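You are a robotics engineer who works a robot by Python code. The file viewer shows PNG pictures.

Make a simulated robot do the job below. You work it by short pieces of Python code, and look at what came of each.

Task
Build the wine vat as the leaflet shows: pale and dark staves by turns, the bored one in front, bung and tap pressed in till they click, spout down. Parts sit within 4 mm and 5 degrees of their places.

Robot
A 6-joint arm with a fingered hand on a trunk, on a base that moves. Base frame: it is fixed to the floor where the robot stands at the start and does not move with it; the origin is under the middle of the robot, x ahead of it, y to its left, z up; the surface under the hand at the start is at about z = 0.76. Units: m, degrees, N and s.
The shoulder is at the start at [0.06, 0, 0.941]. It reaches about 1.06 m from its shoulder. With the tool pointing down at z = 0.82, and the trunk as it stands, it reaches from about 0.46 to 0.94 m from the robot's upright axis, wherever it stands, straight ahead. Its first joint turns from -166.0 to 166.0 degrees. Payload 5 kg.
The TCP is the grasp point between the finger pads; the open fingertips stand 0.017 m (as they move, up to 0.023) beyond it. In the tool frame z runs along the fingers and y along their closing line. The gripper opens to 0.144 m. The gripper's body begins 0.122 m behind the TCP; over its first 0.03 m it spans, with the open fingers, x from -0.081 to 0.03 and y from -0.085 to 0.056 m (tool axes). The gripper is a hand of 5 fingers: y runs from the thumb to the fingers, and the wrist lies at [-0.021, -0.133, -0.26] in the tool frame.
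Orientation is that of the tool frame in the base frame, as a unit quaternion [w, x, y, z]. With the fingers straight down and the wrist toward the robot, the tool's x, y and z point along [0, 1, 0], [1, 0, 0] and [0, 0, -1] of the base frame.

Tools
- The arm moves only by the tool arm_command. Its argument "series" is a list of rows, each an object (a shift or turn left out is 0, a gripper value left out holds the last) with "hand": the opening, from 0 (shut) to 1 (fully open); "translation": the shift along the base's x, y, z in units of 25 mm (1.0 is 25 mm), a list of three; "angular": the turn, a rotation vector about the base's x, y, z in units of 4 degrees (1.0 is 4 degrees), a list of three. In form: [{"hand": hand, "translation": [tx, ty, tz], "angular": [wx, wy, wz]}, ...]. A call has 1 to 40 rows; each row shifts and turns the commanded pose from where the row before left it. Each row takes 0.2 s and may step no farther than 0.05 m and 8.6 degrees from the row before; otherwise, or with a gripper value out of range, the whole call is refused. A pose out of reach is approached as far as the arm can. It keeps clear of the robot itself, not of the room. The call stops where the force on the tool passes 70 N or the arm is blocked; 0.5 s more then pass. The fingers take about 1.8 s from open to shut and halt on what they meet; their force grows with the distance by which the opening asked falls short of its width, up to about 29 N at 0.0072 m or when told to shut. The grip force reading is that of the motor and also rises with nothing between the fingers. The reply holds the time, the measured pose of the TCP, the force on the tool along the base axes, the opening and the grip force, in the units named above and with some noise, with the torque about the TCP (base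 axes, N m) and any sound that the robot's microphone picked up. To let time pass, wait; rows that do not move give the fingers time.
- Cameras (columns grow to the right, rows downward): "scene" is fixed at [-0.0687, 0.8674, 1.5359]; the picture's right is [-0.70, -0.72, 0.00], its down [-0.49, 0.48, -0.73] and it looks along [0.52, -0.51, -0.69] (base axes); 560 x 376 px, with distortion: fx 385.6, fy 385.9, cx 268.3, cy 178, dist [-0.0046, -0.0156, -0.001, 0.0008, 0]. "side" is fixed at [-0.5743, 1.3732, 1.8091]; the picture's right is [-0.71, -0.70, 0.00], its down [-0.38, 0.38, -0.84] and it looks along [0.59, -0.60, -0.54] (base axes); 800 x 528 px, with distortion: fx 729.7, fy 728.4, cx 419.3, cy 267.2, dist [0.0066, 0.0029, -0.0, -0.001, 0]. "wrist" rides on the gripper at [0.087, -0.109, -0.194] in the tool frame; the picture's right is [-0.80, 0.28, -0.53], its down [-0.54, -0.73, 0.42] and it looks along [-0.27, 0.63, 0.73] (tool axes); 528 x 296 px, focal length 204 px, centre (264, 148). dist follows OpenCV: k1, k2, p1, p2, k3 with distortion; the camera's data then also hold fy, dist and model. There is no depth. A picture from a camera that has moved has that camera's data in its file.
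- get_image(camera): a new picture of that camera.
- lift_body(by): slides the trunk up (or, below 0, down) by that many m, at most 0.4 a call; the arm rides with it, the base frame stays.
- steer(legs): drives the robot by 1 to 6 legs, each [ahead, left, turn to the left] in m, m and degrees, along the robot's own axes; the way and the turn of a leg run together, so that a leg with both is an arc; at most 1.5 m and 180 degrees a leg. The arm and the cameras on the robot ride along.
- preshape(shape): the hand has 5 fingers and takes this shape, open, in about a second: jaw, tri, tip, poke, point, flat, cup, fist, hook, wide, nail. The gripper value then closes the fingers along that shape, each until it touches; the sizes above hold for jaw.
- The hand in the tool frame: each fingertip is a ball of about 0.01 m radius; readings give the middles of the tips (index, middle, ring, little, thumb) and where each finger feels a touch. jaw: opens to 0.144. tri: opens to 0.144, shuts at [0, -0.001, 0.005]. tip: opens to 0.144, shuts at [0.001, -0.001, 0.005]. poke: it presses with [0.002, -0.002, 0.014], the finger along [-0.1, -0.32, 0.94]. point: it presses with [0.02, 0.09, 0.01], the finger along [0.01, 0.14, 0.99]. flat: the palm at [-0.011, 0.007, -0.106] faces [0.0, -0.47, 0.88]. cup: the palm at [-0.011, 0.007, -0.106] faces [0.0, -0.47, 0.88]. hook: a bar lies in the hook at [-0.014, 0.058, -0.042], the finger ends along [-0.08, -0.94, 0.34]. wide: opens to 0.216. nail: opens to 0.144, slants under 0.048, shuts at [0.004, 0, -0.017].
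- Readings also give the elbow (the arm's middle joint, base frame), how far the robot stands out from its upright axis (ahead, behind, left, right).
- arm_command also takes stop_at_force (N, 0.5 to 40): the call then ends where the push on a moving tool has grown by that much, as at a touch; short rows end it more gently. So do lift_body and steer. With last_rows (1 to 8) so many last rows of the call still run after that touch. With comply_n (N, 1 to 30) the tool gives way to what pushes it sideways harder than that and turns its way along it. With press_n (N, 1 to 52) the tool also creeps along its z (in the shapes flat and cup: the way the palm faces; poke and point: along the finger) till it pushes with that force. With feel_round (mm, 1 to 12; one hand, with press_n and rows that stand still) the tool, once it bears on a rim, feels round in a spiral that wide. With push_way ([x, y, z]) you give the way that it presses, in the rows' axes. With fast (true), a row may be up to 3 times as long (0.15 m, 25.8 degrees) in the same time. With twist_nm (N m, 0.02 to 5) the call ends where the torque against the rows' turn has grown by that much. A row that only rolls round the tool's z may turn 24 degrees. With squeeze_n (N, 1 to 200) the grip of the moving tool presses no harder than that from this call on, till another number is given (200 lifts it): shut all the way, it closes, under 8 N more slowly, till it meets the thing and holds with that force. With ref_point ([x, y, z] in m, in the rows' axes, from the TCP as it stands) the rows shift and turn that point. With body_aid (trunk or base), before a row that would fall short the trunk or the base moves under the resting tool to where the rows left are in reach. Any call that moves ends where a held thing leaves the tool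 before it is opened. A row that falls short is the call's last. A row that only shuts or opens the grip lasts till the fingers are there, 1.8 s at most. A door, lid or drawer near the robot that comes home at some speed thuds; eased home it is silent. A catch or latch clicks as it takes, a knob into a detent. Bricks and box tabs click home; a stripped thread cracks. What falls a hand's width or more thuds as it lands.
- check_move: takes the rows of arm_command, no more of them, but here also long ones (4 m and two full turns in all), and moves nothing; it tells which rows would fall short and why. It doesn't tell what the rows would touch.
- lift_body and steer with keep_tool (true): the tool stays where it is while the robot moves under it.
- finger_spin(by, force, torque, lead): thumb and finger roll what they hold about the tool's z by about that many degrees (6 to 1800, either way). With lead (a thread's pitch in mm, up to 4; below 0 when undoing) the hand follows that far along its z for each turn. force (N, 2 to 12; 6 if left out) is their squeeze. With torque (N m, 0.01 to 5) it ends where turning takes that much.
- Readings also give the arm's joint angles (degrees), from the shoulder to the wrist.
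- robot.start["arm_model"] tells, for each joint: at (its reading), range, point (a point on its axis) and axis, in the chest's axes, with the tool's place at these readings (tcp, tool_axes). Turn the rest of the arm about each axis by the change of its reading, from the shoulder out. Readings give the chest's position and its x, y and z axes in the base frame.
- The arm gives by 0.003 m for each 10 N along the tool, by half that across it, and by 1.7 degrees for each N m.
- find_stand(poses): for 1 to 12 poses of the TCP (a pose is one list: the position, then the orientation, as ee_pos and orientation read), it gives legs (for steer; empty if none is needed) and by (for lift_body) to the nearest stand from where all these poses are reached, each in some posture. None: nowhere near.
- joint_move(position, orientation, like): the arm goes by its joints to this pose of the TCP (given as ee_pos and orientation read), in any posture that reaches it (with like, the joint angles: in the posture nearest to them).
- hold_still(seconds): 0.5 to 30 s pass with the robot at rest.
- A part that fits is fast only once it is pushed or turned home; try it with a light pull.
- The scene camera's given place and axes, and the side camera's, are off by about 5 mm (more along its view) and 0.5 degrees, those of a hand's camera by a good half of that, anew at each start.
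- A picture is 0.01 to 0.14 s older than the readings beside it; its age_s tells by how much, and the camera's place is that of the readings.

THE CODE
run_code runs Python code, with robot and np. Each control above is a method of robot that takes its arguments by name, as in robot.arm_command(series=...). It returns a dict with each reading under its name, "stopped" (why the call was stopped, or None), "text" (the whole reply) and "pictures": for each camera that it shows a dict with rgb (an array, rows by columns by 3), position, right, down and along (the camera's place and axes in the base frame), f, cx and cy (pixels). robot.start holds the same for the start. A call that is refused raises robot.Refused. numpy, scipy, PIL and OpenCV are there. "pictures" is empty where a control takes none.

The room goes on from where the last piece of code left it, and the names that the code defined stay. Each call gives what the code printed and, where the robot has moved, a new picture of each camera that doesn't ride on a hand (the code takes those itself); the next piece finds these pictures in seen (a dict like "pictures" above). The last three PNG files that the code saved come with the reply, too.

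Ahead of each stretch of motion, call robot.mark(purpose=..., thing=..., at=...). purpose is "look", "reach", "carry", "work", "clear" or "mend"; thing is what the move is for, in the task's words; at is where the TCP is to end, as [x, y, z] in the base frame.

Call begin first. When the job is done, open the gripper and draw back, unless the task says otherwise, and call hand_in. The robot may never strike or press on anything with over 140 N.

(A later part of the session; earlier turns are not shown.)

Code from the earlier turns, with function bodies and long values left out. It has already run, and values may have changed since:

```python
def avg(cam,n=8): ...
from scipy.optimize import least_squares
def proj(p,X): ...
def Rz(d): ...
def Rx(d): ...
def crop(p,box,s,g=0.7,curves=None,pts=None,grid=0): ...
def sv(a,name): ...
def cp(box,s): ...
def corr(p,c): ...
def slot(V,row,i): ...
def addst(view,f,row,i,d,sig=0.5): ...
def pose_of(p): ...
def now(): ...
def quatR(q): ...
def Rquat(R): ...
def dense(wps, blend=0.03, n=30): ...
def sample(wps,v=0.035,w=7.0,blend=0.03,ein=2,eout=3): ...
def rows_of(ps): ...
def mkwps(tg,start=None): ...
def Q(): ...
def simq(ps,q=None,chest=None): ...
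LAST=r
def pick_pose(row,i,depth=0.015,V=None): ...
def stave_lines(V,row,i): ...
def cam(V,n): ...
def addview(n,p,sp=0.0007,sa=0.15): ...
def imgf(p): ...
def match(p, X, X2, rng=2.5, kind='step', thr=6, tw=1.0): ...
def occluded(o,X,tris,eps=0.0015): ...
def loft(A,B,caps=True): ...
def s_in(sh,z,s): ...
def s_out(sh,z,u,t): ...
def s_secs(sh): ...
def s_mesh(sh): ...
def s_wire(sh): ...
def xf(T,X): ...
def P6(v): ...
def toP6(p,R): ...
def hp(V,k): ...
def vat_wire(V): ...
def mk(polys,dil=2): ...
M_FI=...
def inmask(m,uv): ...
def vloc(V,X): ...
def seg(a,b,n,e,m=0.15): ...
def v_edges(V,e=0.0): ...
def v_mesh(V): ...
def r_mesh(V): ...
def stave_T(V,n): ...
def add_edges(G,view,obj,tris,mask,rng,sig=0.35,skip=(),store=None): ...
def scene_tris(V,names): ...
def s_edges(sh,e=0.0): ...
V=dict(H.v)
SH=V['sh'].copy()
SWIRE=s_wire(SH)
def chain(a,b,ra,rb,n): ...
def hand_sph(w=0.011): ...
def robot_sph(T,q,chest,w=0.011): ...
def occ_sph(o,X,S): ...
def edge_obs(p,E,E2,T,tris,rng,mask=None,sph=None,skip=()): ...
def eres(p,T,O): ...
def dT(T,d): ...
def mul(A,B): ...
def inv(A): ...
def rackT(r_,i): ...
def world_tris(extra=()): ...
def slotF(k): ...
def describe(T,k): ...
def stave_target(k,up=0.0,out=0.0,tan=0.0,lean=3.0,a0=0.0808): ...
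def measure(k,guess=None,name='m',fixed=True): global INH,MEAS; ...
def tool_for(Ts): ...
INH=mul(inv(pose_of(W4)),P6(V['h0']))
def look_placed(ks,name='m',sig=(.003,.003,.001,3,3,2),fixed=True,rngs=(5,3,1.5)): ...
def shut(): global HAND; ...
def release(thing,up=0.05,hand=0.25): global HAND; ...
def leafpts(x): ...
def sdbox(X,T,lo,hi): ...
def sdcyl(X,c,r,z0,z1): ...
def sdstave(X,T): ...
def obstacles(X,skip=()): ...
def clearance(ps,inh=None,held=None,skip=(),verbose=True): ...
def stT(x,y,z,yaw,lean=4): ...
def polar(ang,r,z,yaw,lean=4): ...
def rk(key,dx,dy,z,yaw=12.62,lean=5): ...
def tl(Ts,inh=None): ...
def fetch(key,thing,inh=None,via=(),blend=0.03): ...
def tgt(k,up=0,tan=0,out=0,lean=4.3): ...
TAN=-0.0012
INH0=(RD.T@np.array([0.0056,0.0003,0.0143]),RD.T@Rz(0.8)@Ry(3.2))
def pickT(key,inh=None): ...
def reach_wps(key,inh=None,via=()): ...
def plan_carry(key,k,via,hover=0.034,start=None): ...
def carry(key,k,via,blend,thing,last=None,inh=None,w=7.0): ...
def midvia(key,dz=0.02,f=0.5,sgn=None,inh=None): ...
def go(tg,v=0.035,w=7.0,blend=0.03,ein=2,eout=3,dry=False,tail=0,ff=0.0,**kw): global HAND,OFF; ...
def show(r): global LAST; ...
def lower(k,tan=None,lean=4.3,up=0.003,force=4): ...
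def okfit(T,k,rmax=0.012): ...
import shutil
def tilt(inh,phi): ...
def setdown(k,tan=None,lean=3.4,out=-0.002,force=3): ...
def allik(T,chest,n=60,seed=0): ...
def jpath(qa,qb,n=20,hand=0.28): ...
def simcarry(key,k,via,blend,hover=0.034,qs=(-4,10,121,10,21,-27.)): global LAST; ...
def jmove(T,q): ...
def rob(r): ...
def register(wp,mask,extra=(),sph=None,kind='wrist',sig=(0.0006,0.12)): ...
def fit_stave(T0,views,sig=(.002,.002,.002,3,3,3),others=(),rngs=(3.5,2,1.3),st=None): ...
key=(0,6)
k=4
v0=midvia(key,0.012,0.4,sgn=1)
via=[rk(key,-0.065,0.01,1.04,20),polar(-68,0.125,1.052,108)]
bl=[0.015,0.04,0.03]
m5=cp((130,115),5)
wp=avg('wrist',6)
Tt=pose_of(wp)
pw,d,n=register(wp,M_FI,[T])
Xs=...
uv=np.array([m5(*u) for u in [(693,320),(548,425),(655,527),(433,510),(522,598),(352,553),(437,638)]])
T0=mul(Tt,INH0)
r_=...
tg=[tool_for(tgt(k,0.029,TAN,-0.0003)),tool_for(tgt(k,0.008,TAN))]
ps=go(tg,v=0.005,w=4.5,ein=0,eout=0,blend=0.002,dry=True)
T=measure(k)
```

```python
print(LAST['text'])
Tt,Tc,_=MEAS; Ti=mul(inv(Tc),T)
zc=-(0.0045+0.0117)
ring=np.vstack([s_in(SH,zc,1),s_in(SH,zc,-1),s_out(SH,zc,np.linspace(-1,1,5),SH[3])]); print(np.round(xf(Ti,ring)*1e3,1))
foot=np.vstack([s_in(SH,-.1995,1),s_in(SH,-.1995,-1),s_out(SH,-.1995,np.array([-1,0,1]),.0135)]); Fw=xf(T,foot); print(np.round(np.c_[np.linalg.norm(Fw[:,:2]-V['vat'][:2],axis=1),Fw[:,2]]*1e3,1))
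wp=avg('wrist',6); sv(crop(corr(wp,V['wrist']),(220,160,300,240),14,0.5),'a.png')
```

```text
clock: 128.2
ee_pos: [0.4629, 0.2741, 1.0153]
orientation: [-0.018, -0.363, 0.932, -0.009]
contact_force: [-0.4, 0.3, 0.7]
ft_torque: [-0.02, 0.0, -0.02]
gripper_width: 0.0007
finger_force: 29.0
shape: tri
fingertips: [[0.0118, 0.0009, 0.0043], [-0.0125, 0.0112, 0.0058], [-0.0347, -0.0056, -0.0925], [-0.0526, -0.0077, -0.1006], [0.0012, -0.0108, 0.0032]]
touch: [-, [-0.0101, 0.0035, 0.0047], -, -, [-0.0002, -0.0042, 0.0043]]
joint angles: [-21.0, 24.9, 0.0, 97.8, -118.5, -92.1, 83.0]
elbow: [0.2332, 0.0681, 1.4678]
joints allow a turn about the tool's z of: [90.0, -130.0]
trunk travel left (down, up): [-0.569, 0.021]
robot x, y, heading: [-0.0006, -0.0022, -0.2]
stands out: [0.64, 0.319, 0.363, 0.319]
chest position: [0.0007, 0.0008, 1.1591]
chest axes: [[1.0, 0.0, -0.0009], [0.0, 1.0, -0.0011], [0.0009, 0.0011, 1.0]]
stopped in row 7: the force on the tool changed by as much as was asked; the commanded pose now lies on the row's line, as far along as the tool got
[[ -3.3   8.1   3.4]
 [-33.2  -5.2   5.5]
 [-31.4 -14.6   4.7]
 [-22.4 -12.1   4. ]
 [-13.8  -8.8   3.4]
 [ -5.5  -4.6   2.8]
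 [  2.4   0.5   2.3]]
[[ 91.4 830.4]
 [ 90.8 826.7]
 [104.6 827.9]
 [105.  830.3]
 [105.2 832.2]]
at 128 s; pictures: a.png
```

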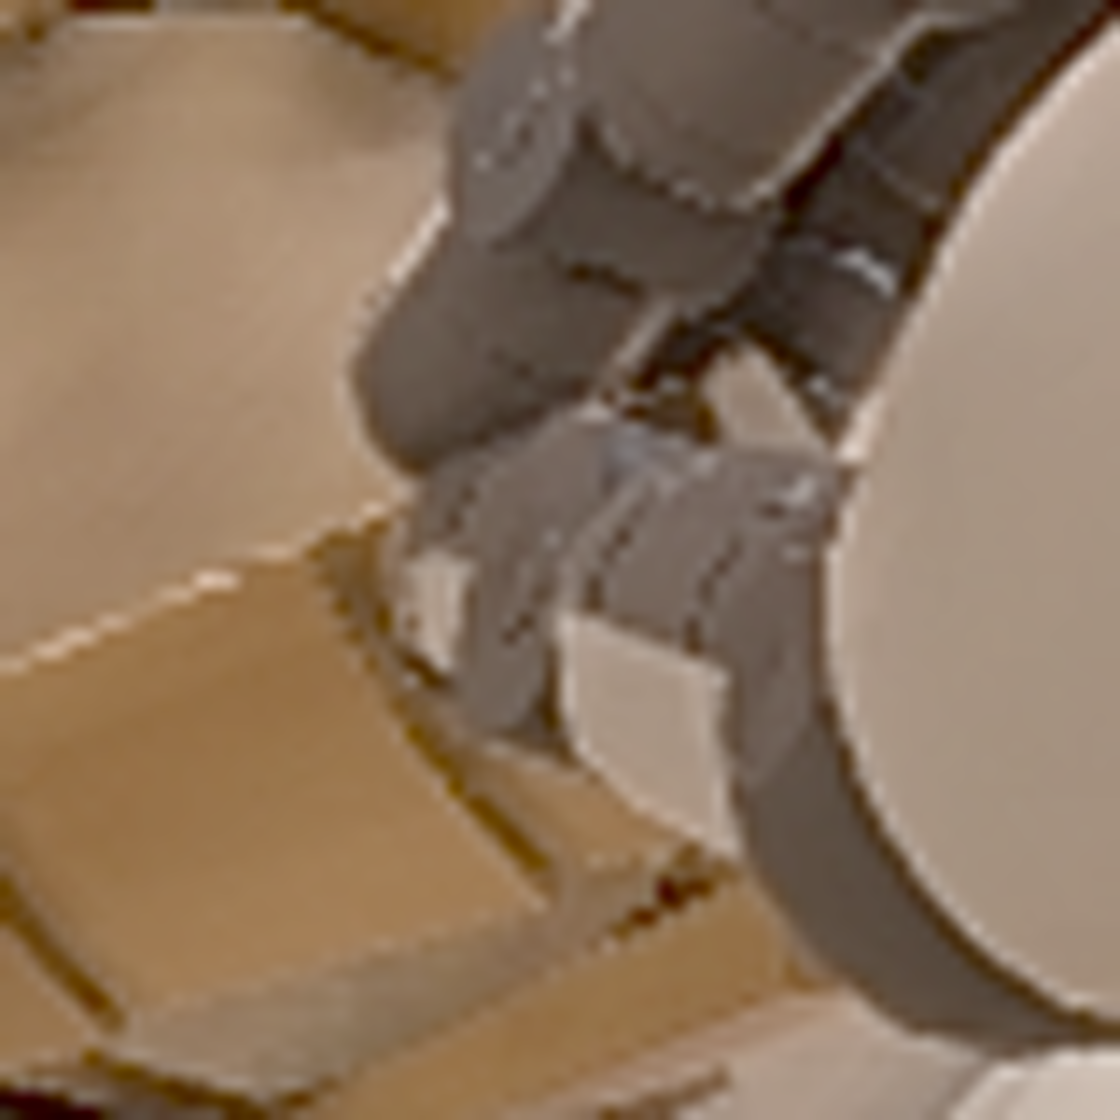

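```python
def rolled(Ts,deg):
    c=np.array([0,0,-0.1995]); return mul(Ts,(c-Rx(deg)@c,Rx(deg)))
p,R=now()
tg=[(p+[0,0,0.002],R),tool_for(rolled(tgt(k,0.0275,-0.001,-0.0003),5.7))]
ps=go(tg,v=0.005,w=3,ein=0,eout=1,blend=0.001,dry=True); clearance(ps,INH)
go(tg,v=0.005,w=3,ein=0,eout=1,blend=0.001)
T=measure(k)
```

```text
n=4 err=0.0000 minsv=0.106 margin=45 maxstep=2 end=[ -21.   29.   92. -116.  -99.   81.]
p6:33/vat:0 p6:31/vat:2 p6:28/vat:2 p6:25/vat:2 p6:23/vat:3
t=129.5  ee_pos=[0.4755, 0.279, 1.0153] contact=[0.6, -0.4, -1.6] ft_torq=[0.02, -0.01, 0.01] gripper=0.0 finger_=29.0 joint a=[-20.9, 29.2, 0.0, 91.6, -116.0, -99.6, 81.4]
   touch: [[0.0039, -0.004, 0.0032], [-0.0078, 0.0052, 0.0061], -, -, [-0.0021, -0.0048, 0.0042]]
   off target mm [ 0.5  0.4 -2. ] deg [0.03 0.32 0.03]
k=4 top(r,t,z)=(67.8,-22.3,1027.3) foot=(87.5,-0.7,829.9) r@24=85.1 yaw 7.0 lean 4.9 roll 6.9 [(69, 0.67), (68, 0.41), (69, 0.35)] view corr mm/deg [ 0.2  0.6 -0.5] [ 0.12 -0.04 -0.11] 451
   in hand [  2.1 -20.   11.5 -16.8   6.3   4.8]
at 129 s; pictures: scene, side, m.png
```

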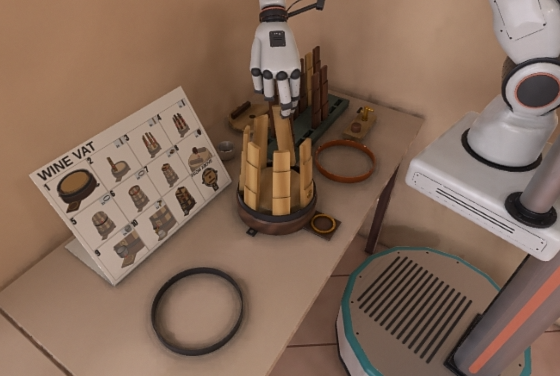

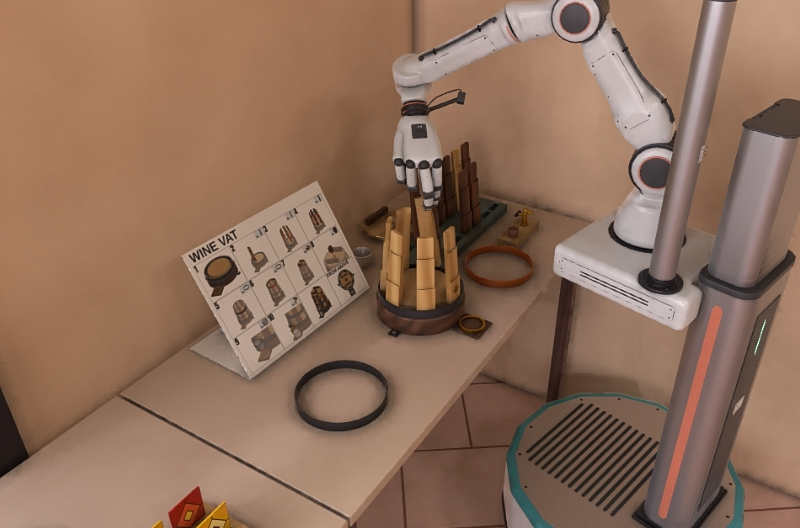

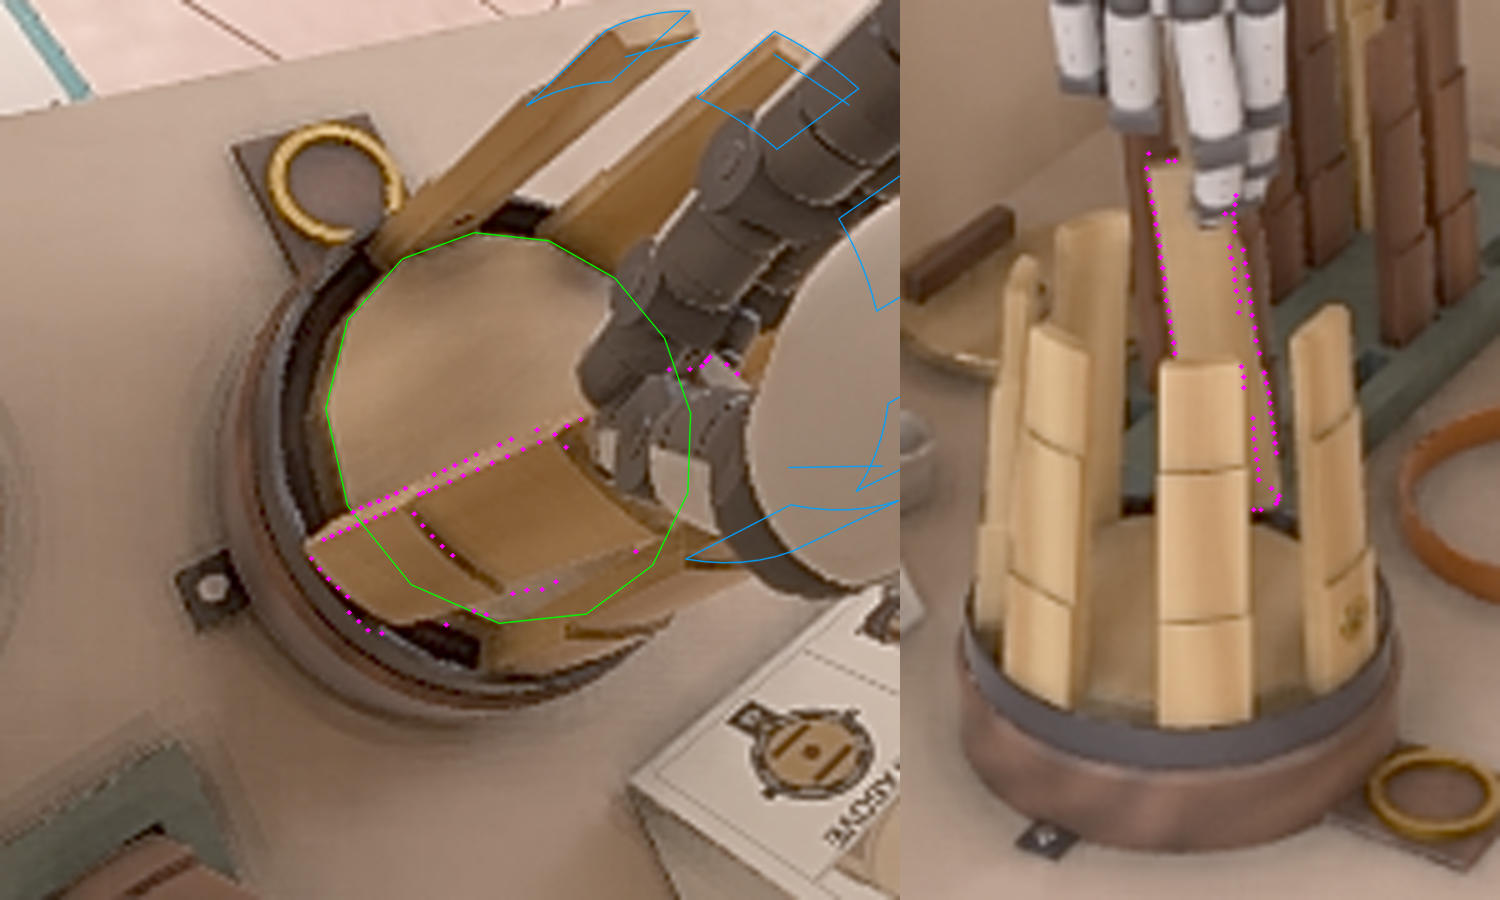

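```python
def refit(uvs,T0,k):
    wp=avg('wrist',6); Tt=pose_of(wp); pw,d,n=register(wp,M_FI,[T0])
    ok=[i for i,u in enumerate(uvs) if u is not None]; uv=np.array([m5(*uvs[i]) for i in ok])
    r_=least_squares(lambda d:np.concatenate([(proj(pw,xf(dT(T0,d),Xs[ok]))-uv).ravel(),[d[2]/0.002]]),np.zeros(6),x_scale=[.001]*3+[1]*3); print(describe(dT(T0,r_.x),k),np.round(r_.fun,1))
    T=measure(k,mul(inv(pose_of(corr(pw,-V['wrist']))),dT(T0,r_.x)))
    sv(crop(pw,(180,165,290,255),12,0.55,[xf(T,c) for c in SWIRE]),'a.png'); return T
T=refit([(712,352),(548,443),(660,540),(405,503),(505,592),(305,547),(392,625)],T,k)
print(LAST['fingertips'])
Tt,Tc,_=MEAS; print(np.round(xf(mul(inv(Tc),T),ring)*1e3,1)); Fw=xf(T,foot); print(np.round(np.c_[np.linalg.norm(Fw[:,:2]-V['vat'][:2],axis=1),Fw[:,2]]*1e3,1))
```

```text
k=4 top(r,t,z)=(67.1,-21.1,1027.2) foot=(85.7,1.0,829.8) r@24=83.5 yaw 13.2 lean 3.8 roll 7.4 [-0.2  0.5  0.9 -0.8 -0.1 -0.2 -1.   0.4 -0.5  0.6 -0.5 -0.4  1.3  0.  -0.1]
k=4 top(r,t,z)=(65.9,-21.2,1026.8) foot=(86.7,0.7,829.7) r@24=84.3 yaw 12.6 lean 4.5 roll 7.5 [(85, 0.32), (81, 0.28), (81, 0.29)] view corr mm/deg [ 0.2  0.6 -0.4] [ 0.12 -0.04 -0.11] 460
   in hand [  4.3 -19.7  11.  -11.1   6.1   5.6]
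[[0.0103, -0.0023, 0.003], [-0.0089, 0.0121, 0.0063], [-0.0347, -0.0056, -0.0925], [-0.0526, -0.0077, -0.1006], [0.0003, -0.0122, 0.0038]]
[[ -1.9   6.2   3.4]
 [-33.8  -0.4   6.6]
 [-34.1  -9.9   5.8]
 [-24.8  -9.4   4.7]
 [-15.7  -8.    3.8]
 [ -6.8  -5.7   3. ]
 [  2.   -2.5   2.2]]
[[ 92.5 832.1]
 [ 84.7 827.2]
 [ 98.2 827.9]
 [102.3 830.9]
 [106.  833.5]]
at 129 s; pictures: m.png, a.png
```

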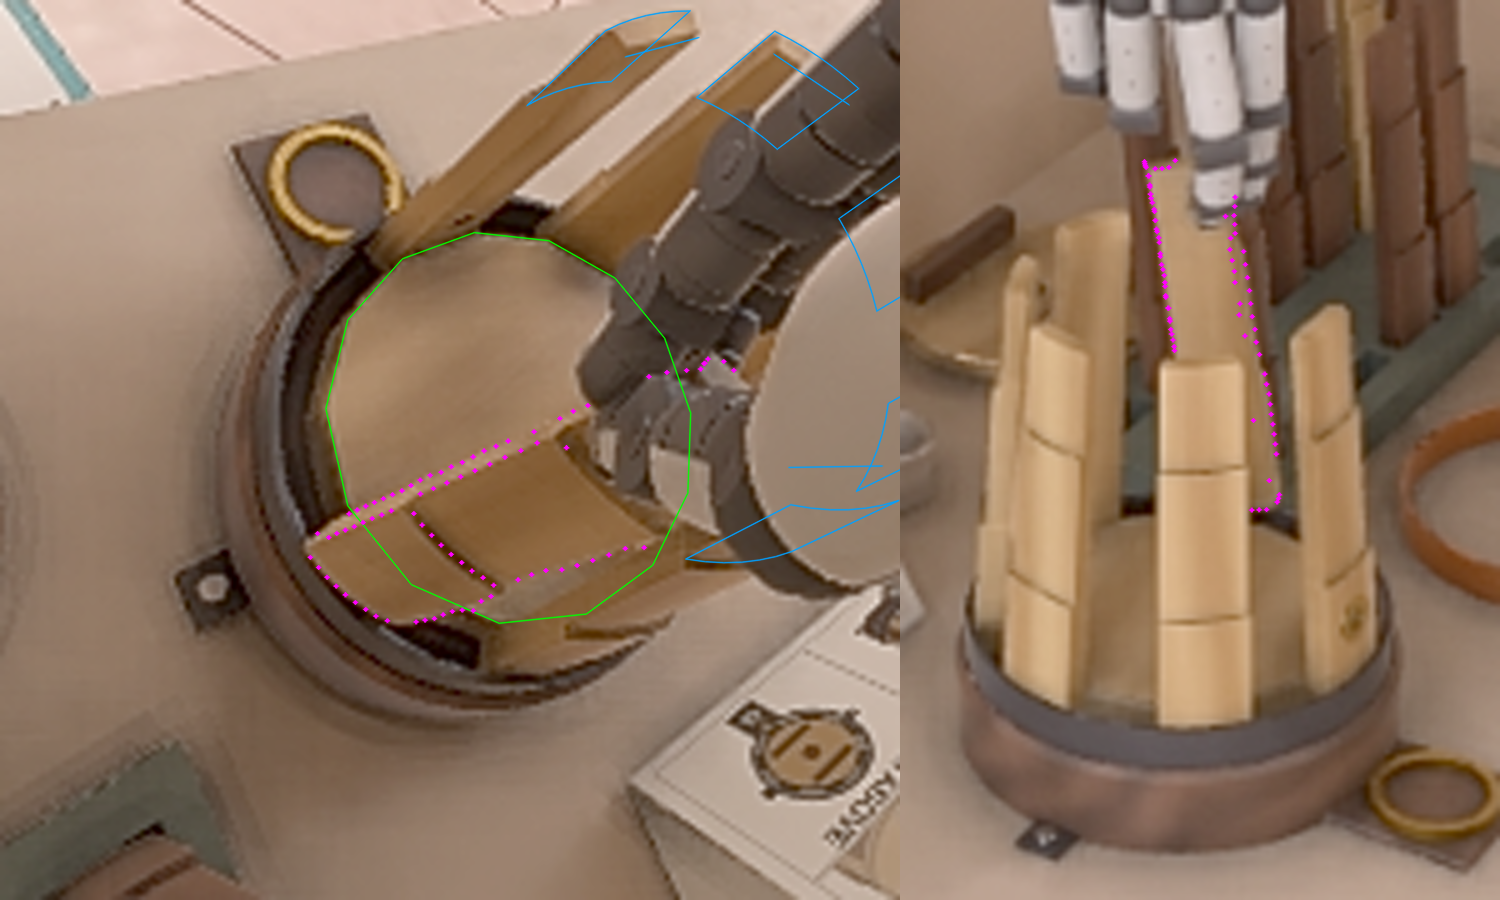

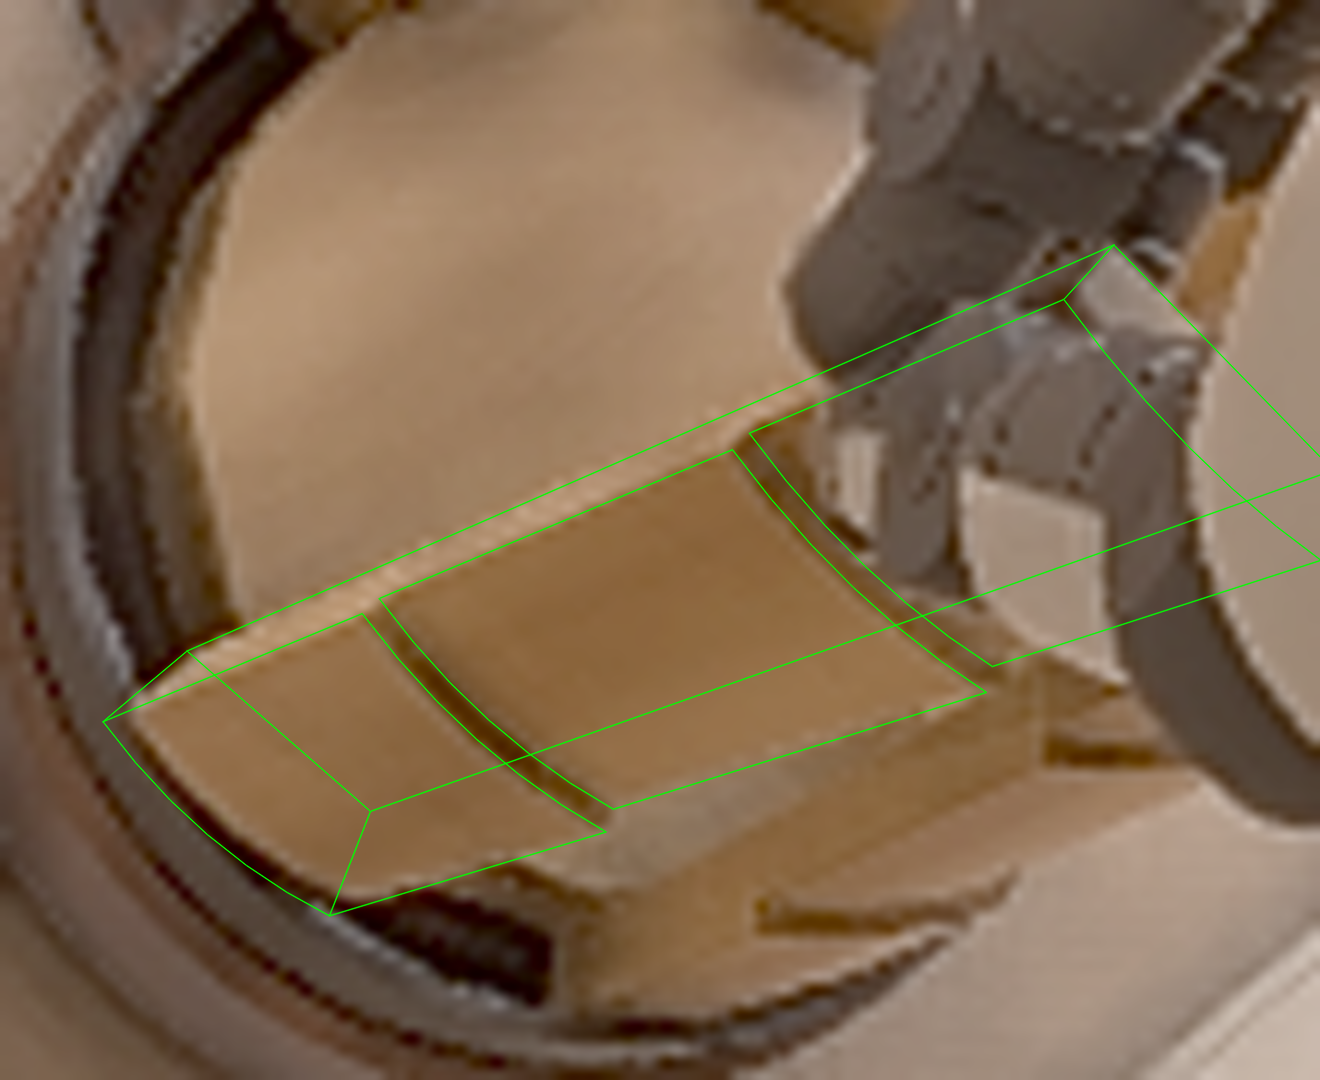

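```python
def yawed(Ts,deg):
    c=np.array([-0.008,0,-0.1995]); return mul(Ts,(c-Rz(deg)@c,Rz(deg)))
tg=[tool_for(yawed(rolled(tgt(k,0.0262,-0.001,-0.0003),7.0),-1)),tool_for(yawed(rolled(tgt(k,0.006,-0.001),6.0),-1))]
ps=go(tg,v=0.005,w=4,ein=0,eout=0,blend=0.001,dry=True); clearance(ps,INH)
go(tg,v=0.005,w=4,ein=0,eout=0,blend=0.001,stop_at_force=3)
T=measure(k); print(LAST['fingertips'])
```

```text
n=8 err=0.0000 minsv=0.106 margin=47 maxstep=3 end=[ -19.   26.  100. -116.  -85.   79.]
p6:22/vat:0 p6:21/vat:0 p6:19/vat:1 p6:17/vat:1 p6:16/vat:0 p6:16/vat:-5 p6:17/vat:-9 p6:18/vat:-14 p6:19/vat:-18
t=131.1 STOP:stopped in row 5: the force on the tool changed by as much as was aske ee_pos=[0.4765, 0.2833, 1.0157] contact=[0.2, 0.4, -0.9] ft_torq=[0.03, 0.0, 0.01] gripper=0.0 finger_=29.2 joint a=[-19.3, 25.1, 0.0, 98.0, -115.5, -89.1, 83.2]
   touch: [-, [-0.0112, 0.0042, 0.0054], -, -, [-0.0018, -0.0049, 0.0039]]
   off target mm [ 3.5  0.5 18.9] deg [-0.55  0.76  0.41]
k=4 top(r,t,z)=(70.0,-27.3,1025.6) foot=(83.3,-13.9,827.0) r@24=81.7 yaw -15.4 lean 4.7 roll 2.7 [(57, 0.23), (57, 0.4), (62, 0.28)] view corr mm/deg [ 0.4  0.4 -0.1] [ 0.05 -0.06 -0.11] 465
   in hand [  2.  -21.2  10.4 -26.    5.9   1. ]
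[[0.0097, -0.0014, 0.0024], [-0.0142, 0.0097, 0.0053], [-0.0347, -0.0056, -0.0925], [-0.0526, -0.0077, -0.1006], [-0.0006, -0.0114, 0.0037]]
at 131 s; pictures: scene, side, m.png
```

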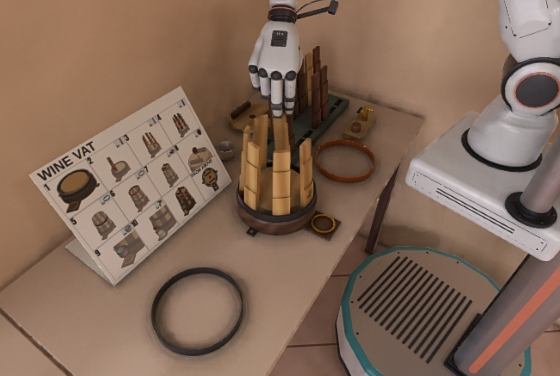

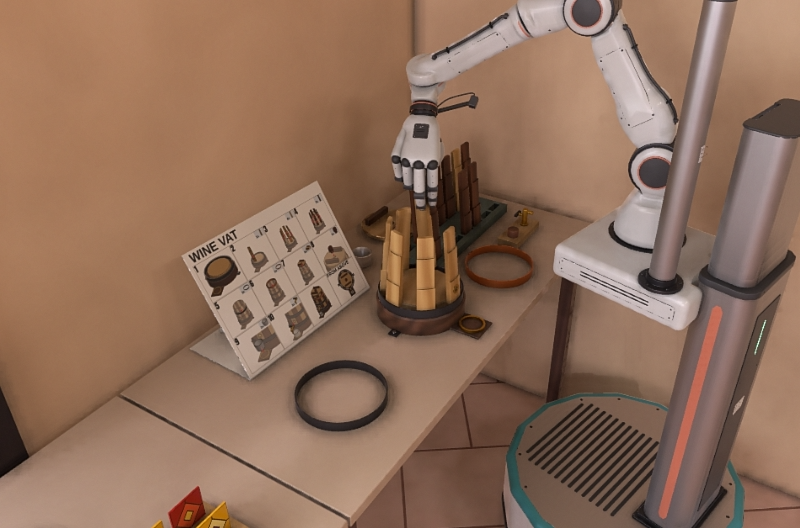

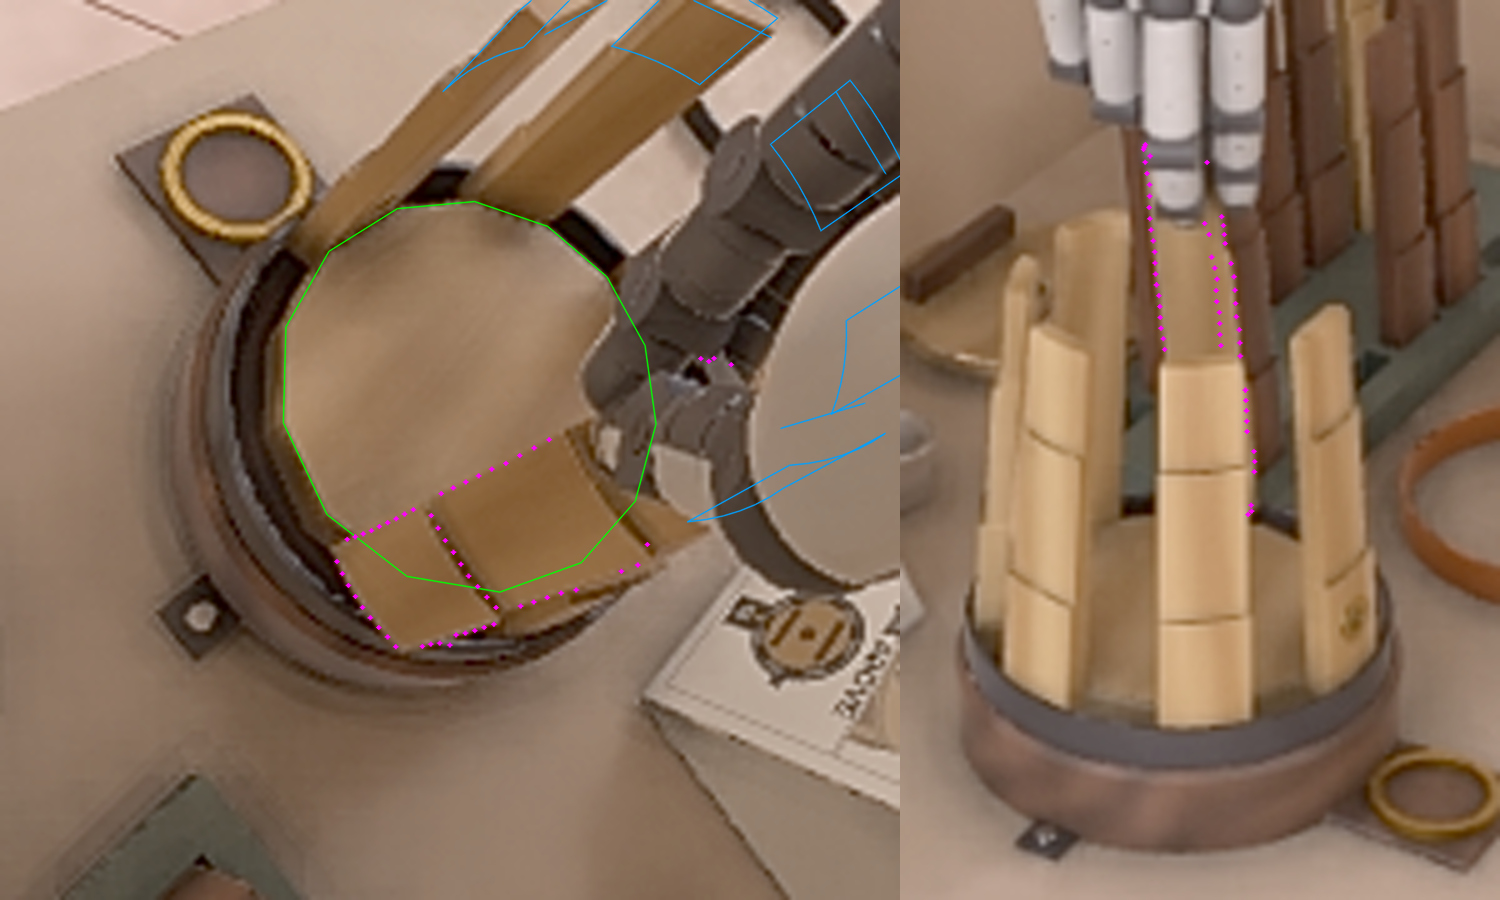

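```python
p,R=now()
tg=[(p+[0,0,0.0025],R),tool_for(rolled(tgt(k,0.0268,-0.001,-0.0003),0.0))]
ps=go(tg,v=0.005,w=3.5,ein=0,eout=1,blend=0.001,dry=True); clearance(ps,INH)
go(tg,v=0.005,w=3.5,ein=0,eout=1,blend=0.001,squeeze_n=10)
T=measure(k); print(LAST['fingertips'])
```

```text
n=6 err=0.0000 minsv=0.113 margin=46 maxstep=2 end=[ -21.   24.   98. -118.  -96.   75.]
p6:16/vat:0 p6:19/vat:2 p6:25/vat:2 p6:30/vat:2 p6:36/vat:3 p6:41/vat:3 p6:44/vat:4
t=132.7  ee_pos=[0.4559, 0.2704, 1.0187] contact=[-0.3, -0.2, -0.9] ft_torq=[-0.04, 0.06, 0.01] gripper=0.0 finger_=10.1 joint a=[-20.7, 24.1, 0.0, 98.5, -117.5, -95.8, 74.9]
   touch: [-, [-0.0096, 0.0042, 0.0057], -, -, [-0.003, -0.0064, 0.0057]]
   off target mm [0.2 0.1 1.6] deg [ 0.12  0.04 -0.51]
k=4 top(r,t,z)=(68.3,-1.6,1030.0) foot=(76.7,2.1,830.7) r@24=75.7 yaw 0.4 lean 2.4 roll 1.1 [(55, 0.53), (71, 0.43), (66, 0.29)] view corr mm/deg [ 0.   0.2 -0.1] [ 0.01  0.   -0.07] 421
   in hand [  1.1 -21.8   9.3 -25.3   4.1   2.1]
[[0.0113, -0.0018, 0.0041], [-0.0124, 0.0104, 0.0071], [-0.035, -0.0062, -0.0943], [-0.0523, -0.008, -0.1009], [0.0005, -0.0128, 0.0036]]
at 133 s; pictures: scene, side, m.png
```

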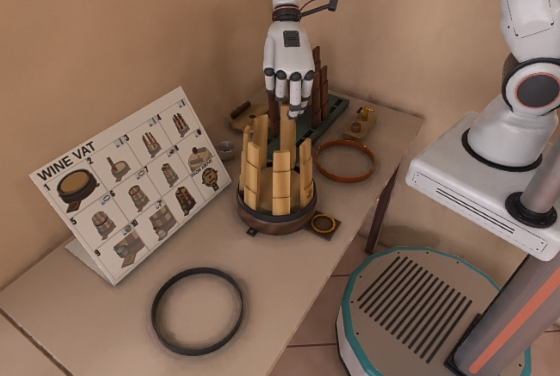

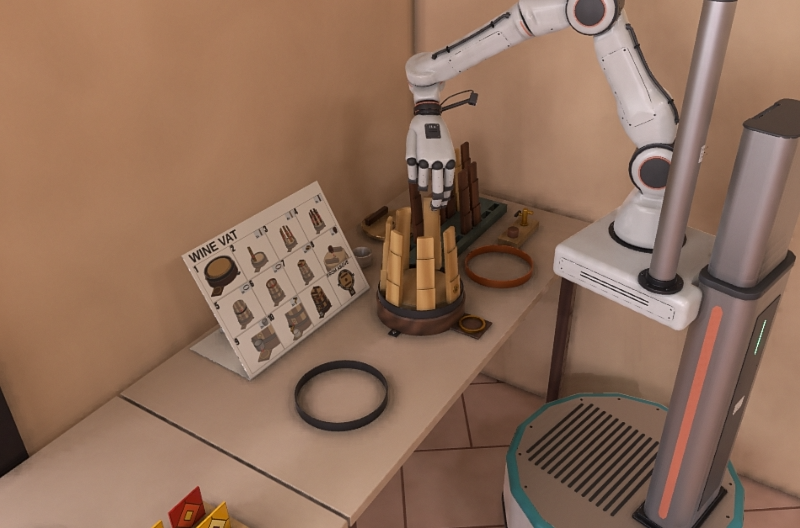

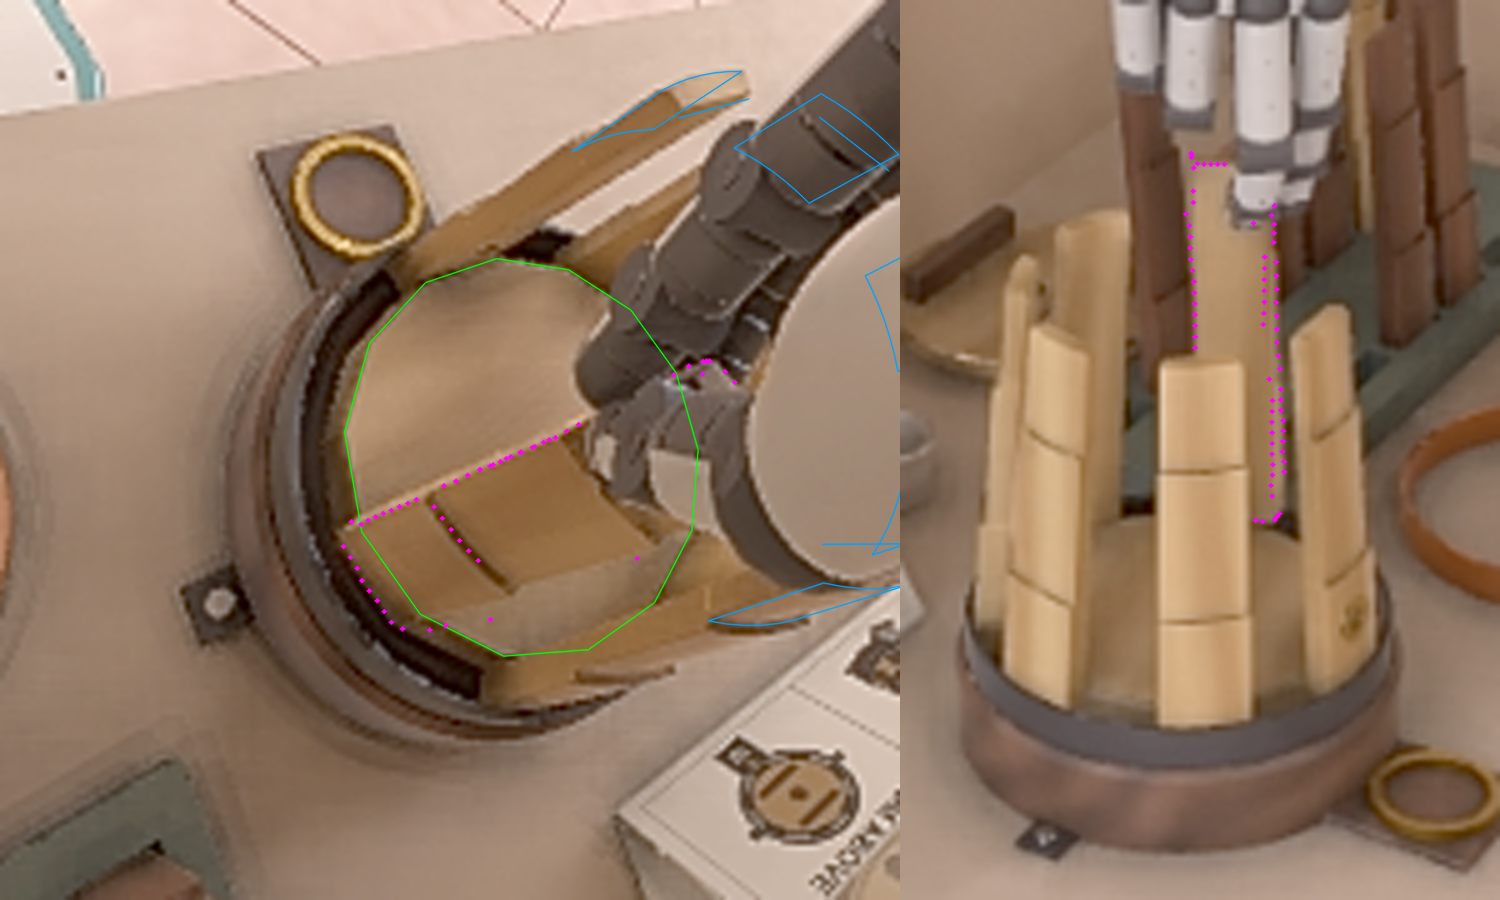

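```python
T=refit([(707,357),(560,437),(657,545),(425,497),(512,592),(338,535),(410,617)],T,k)
Fw=xf(T,foot); print(np.round(np.c_[np.linalg.norm(Fw[:,:2]-V['vat'][:2],axis=1),Fw[:,2]]*1e3,1))
```

```text
k=4 top(r,t,z)=(67.3,0.1,1029.0) foot=(74.1,6.3,829.7) r@24=73.3 yaw 8.5 lean 1.7 roll 2.0 [ 0.5  0.3 -0.4 -0.5  0.2  0.  -1.  -0.4  0.1  0.5 -0.9 -0.8  1.7  0.7 -0.5]
k=4 top(r,t,z)=(66.0,-0.3,1030.2) foot=(74.3,5.1,831.0) r@24=73.4 yaw 8.9 lean 2.1 roll 1.9 [(84, 0.42), (86, 0.4), (87, 0.49)] view corr mm/deg [ 0.1  0.2 -0.1] [ 0.01  0.   -0.07] 421
   in hand [  3.7 -21.5   9.6 -16.7   3.7   3.2]
[[ 80.7 831.6]
 [ 72.7 830.4]
 [ 86.3 830.8]
 [ 90.1 831.6]
 [ 94.2 832.2]]
at 133 s; pictures: m.png, a.png
```

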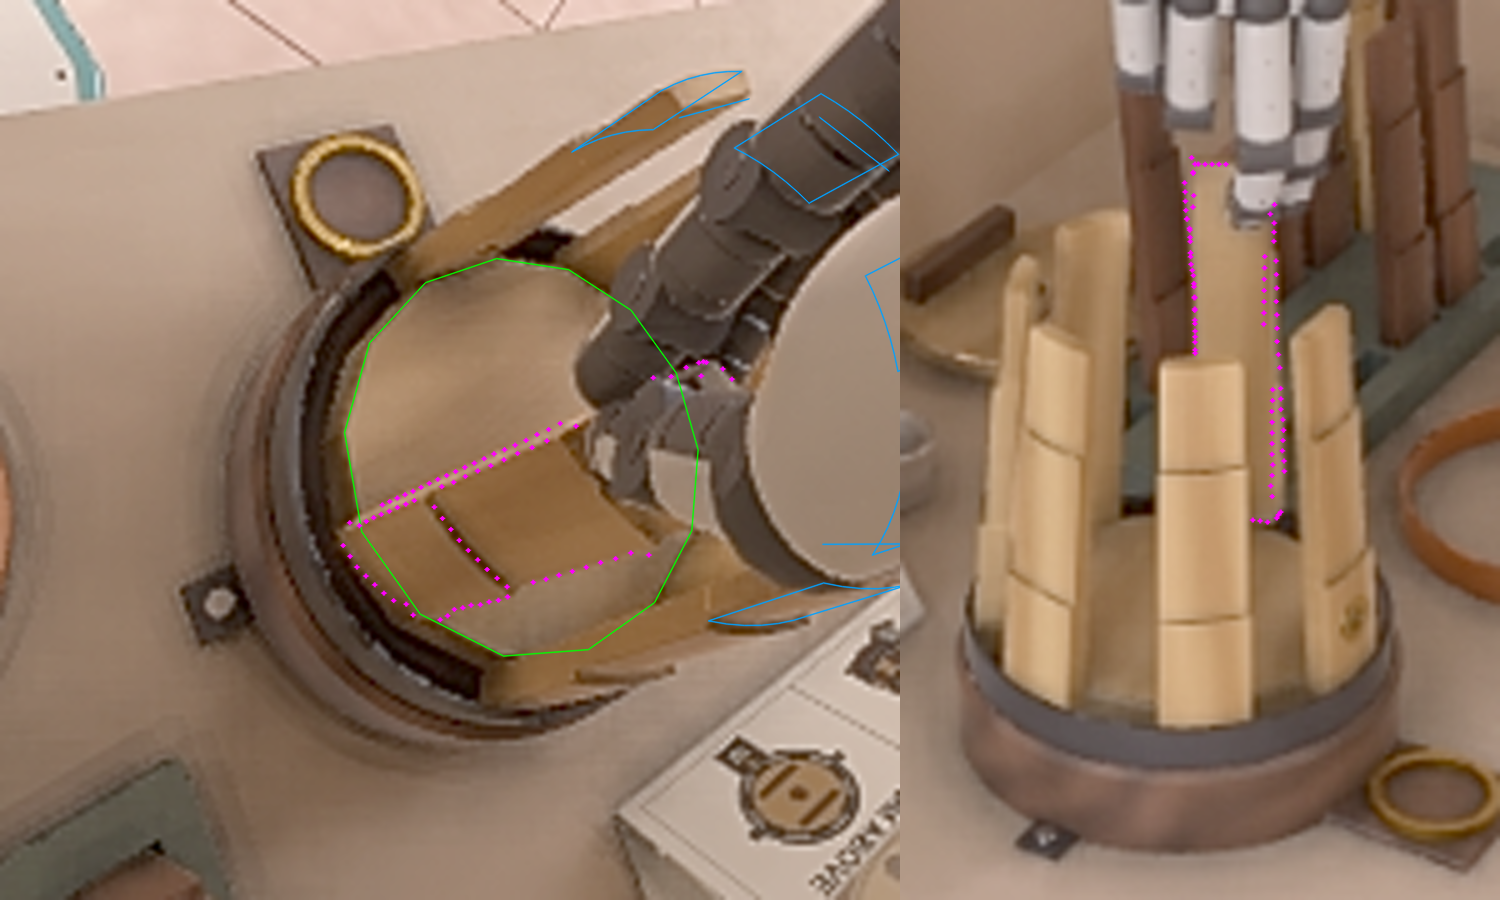

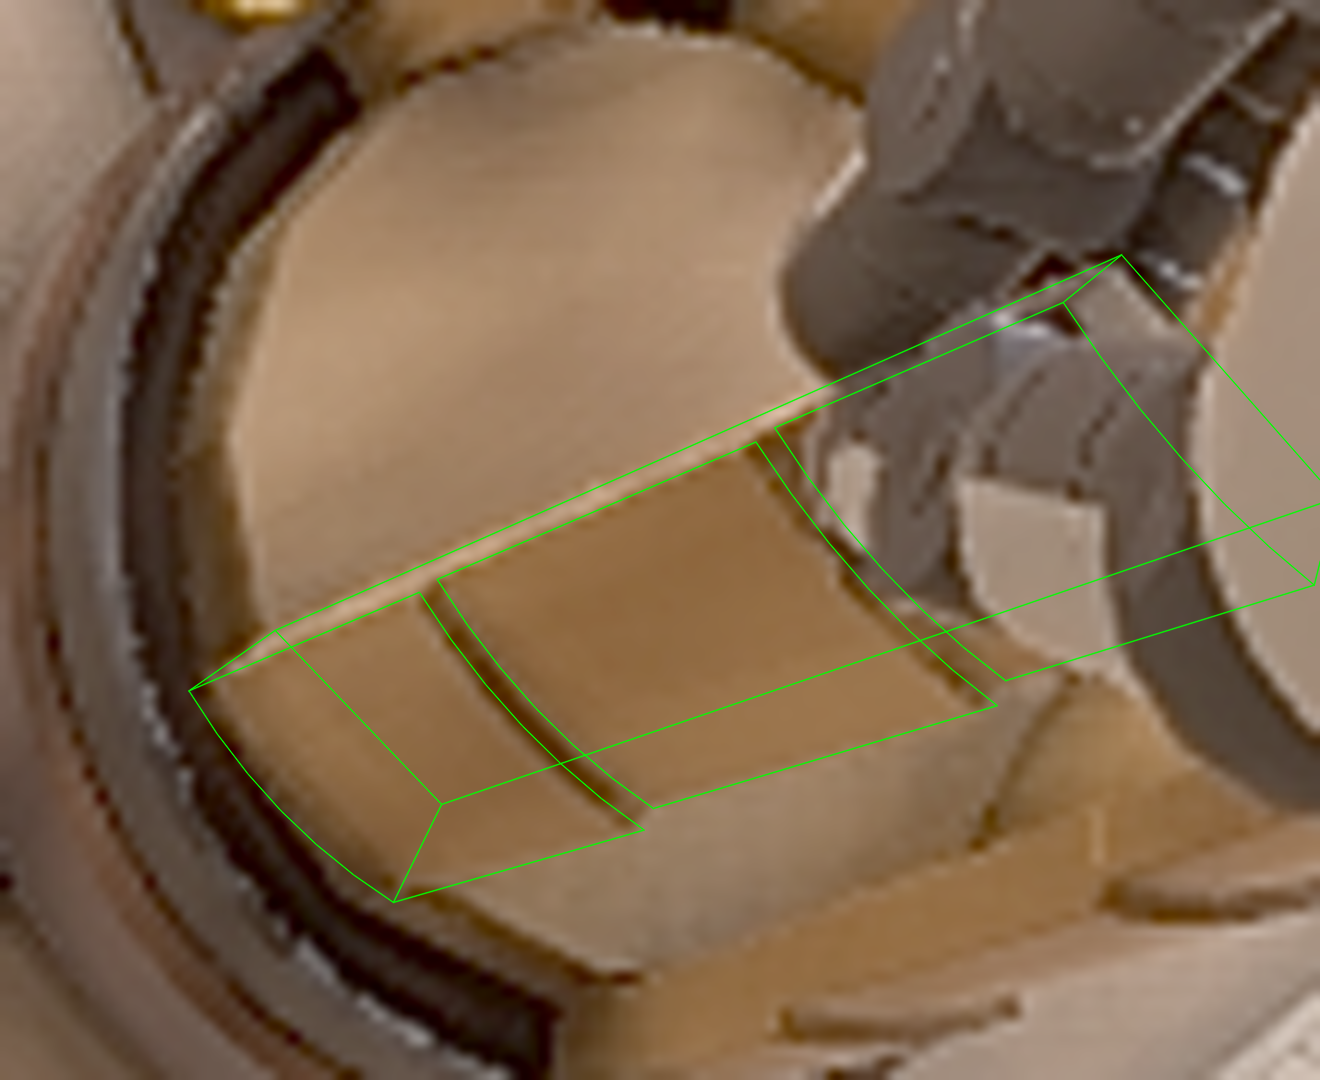

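```python
Tt,Tc,_=MEAS
for dz in (0.002,0.004):
    T=measure(k,mul(inv(Tc),dT(T if dz==0.002 else Tk,np.array([0,0,-dz,0,0,-1]))))
    if dz==0.002: Tk=dT(T,np.array([0,0,0.002,0,0,0]))
wp=avg('wrist',6); pw,d,n=register(wp,M_FI,[T]); sv(crop(pw,(180,165,290,255),12,0.55,[xf(T,c) for c in SWIRE]),'a.png')
Fw=xf(T,foot); print(np.round(np.c_[np.linalg.norm(Fw[:,:2]-V['vat'][:2],axis=1),Fw[:,2]]*1e3,1))
```

```text
k=4 top(r,t,z)=(65.8,-0.4,1028.8) foot=(74.1,5.1,829.5) r@24=73.1 yaw 8.7 lean 2.1 roll 1.9 [(82, 0.33), (86, 0.51), (83, 0.47)] view corr mm/deg [ 0.   0.2 -0.1] [ 0.01  0.   -0.07] 424
   in hand [  3.9 -21.7   8.1 -17.    3.7   3.2]
k=4 top(r,t,z)=(65.4,-0.4,1028.0) foot=(74.1,5.1,828.7) r@24=73.1 yaw 8.5 lean 2.2 roll 1.9 [(82, 0.34), (84, 0.56), (80, 0.46)] view corr mm/deg [ 0.1  0.2 -0.1] [ 0.01  0.   -0.07] 425
   in hand [  4.2 -21.8   7.3 -17.2   3.8   3.2]
[[ 80.3 829.4]
 [ 72.6 828.1]
 [ 86.2 828.5]
 [ 89.8 829.4]
 [ 93.9 830. ]]
at 133 s; pictures: m.png, a.png
```

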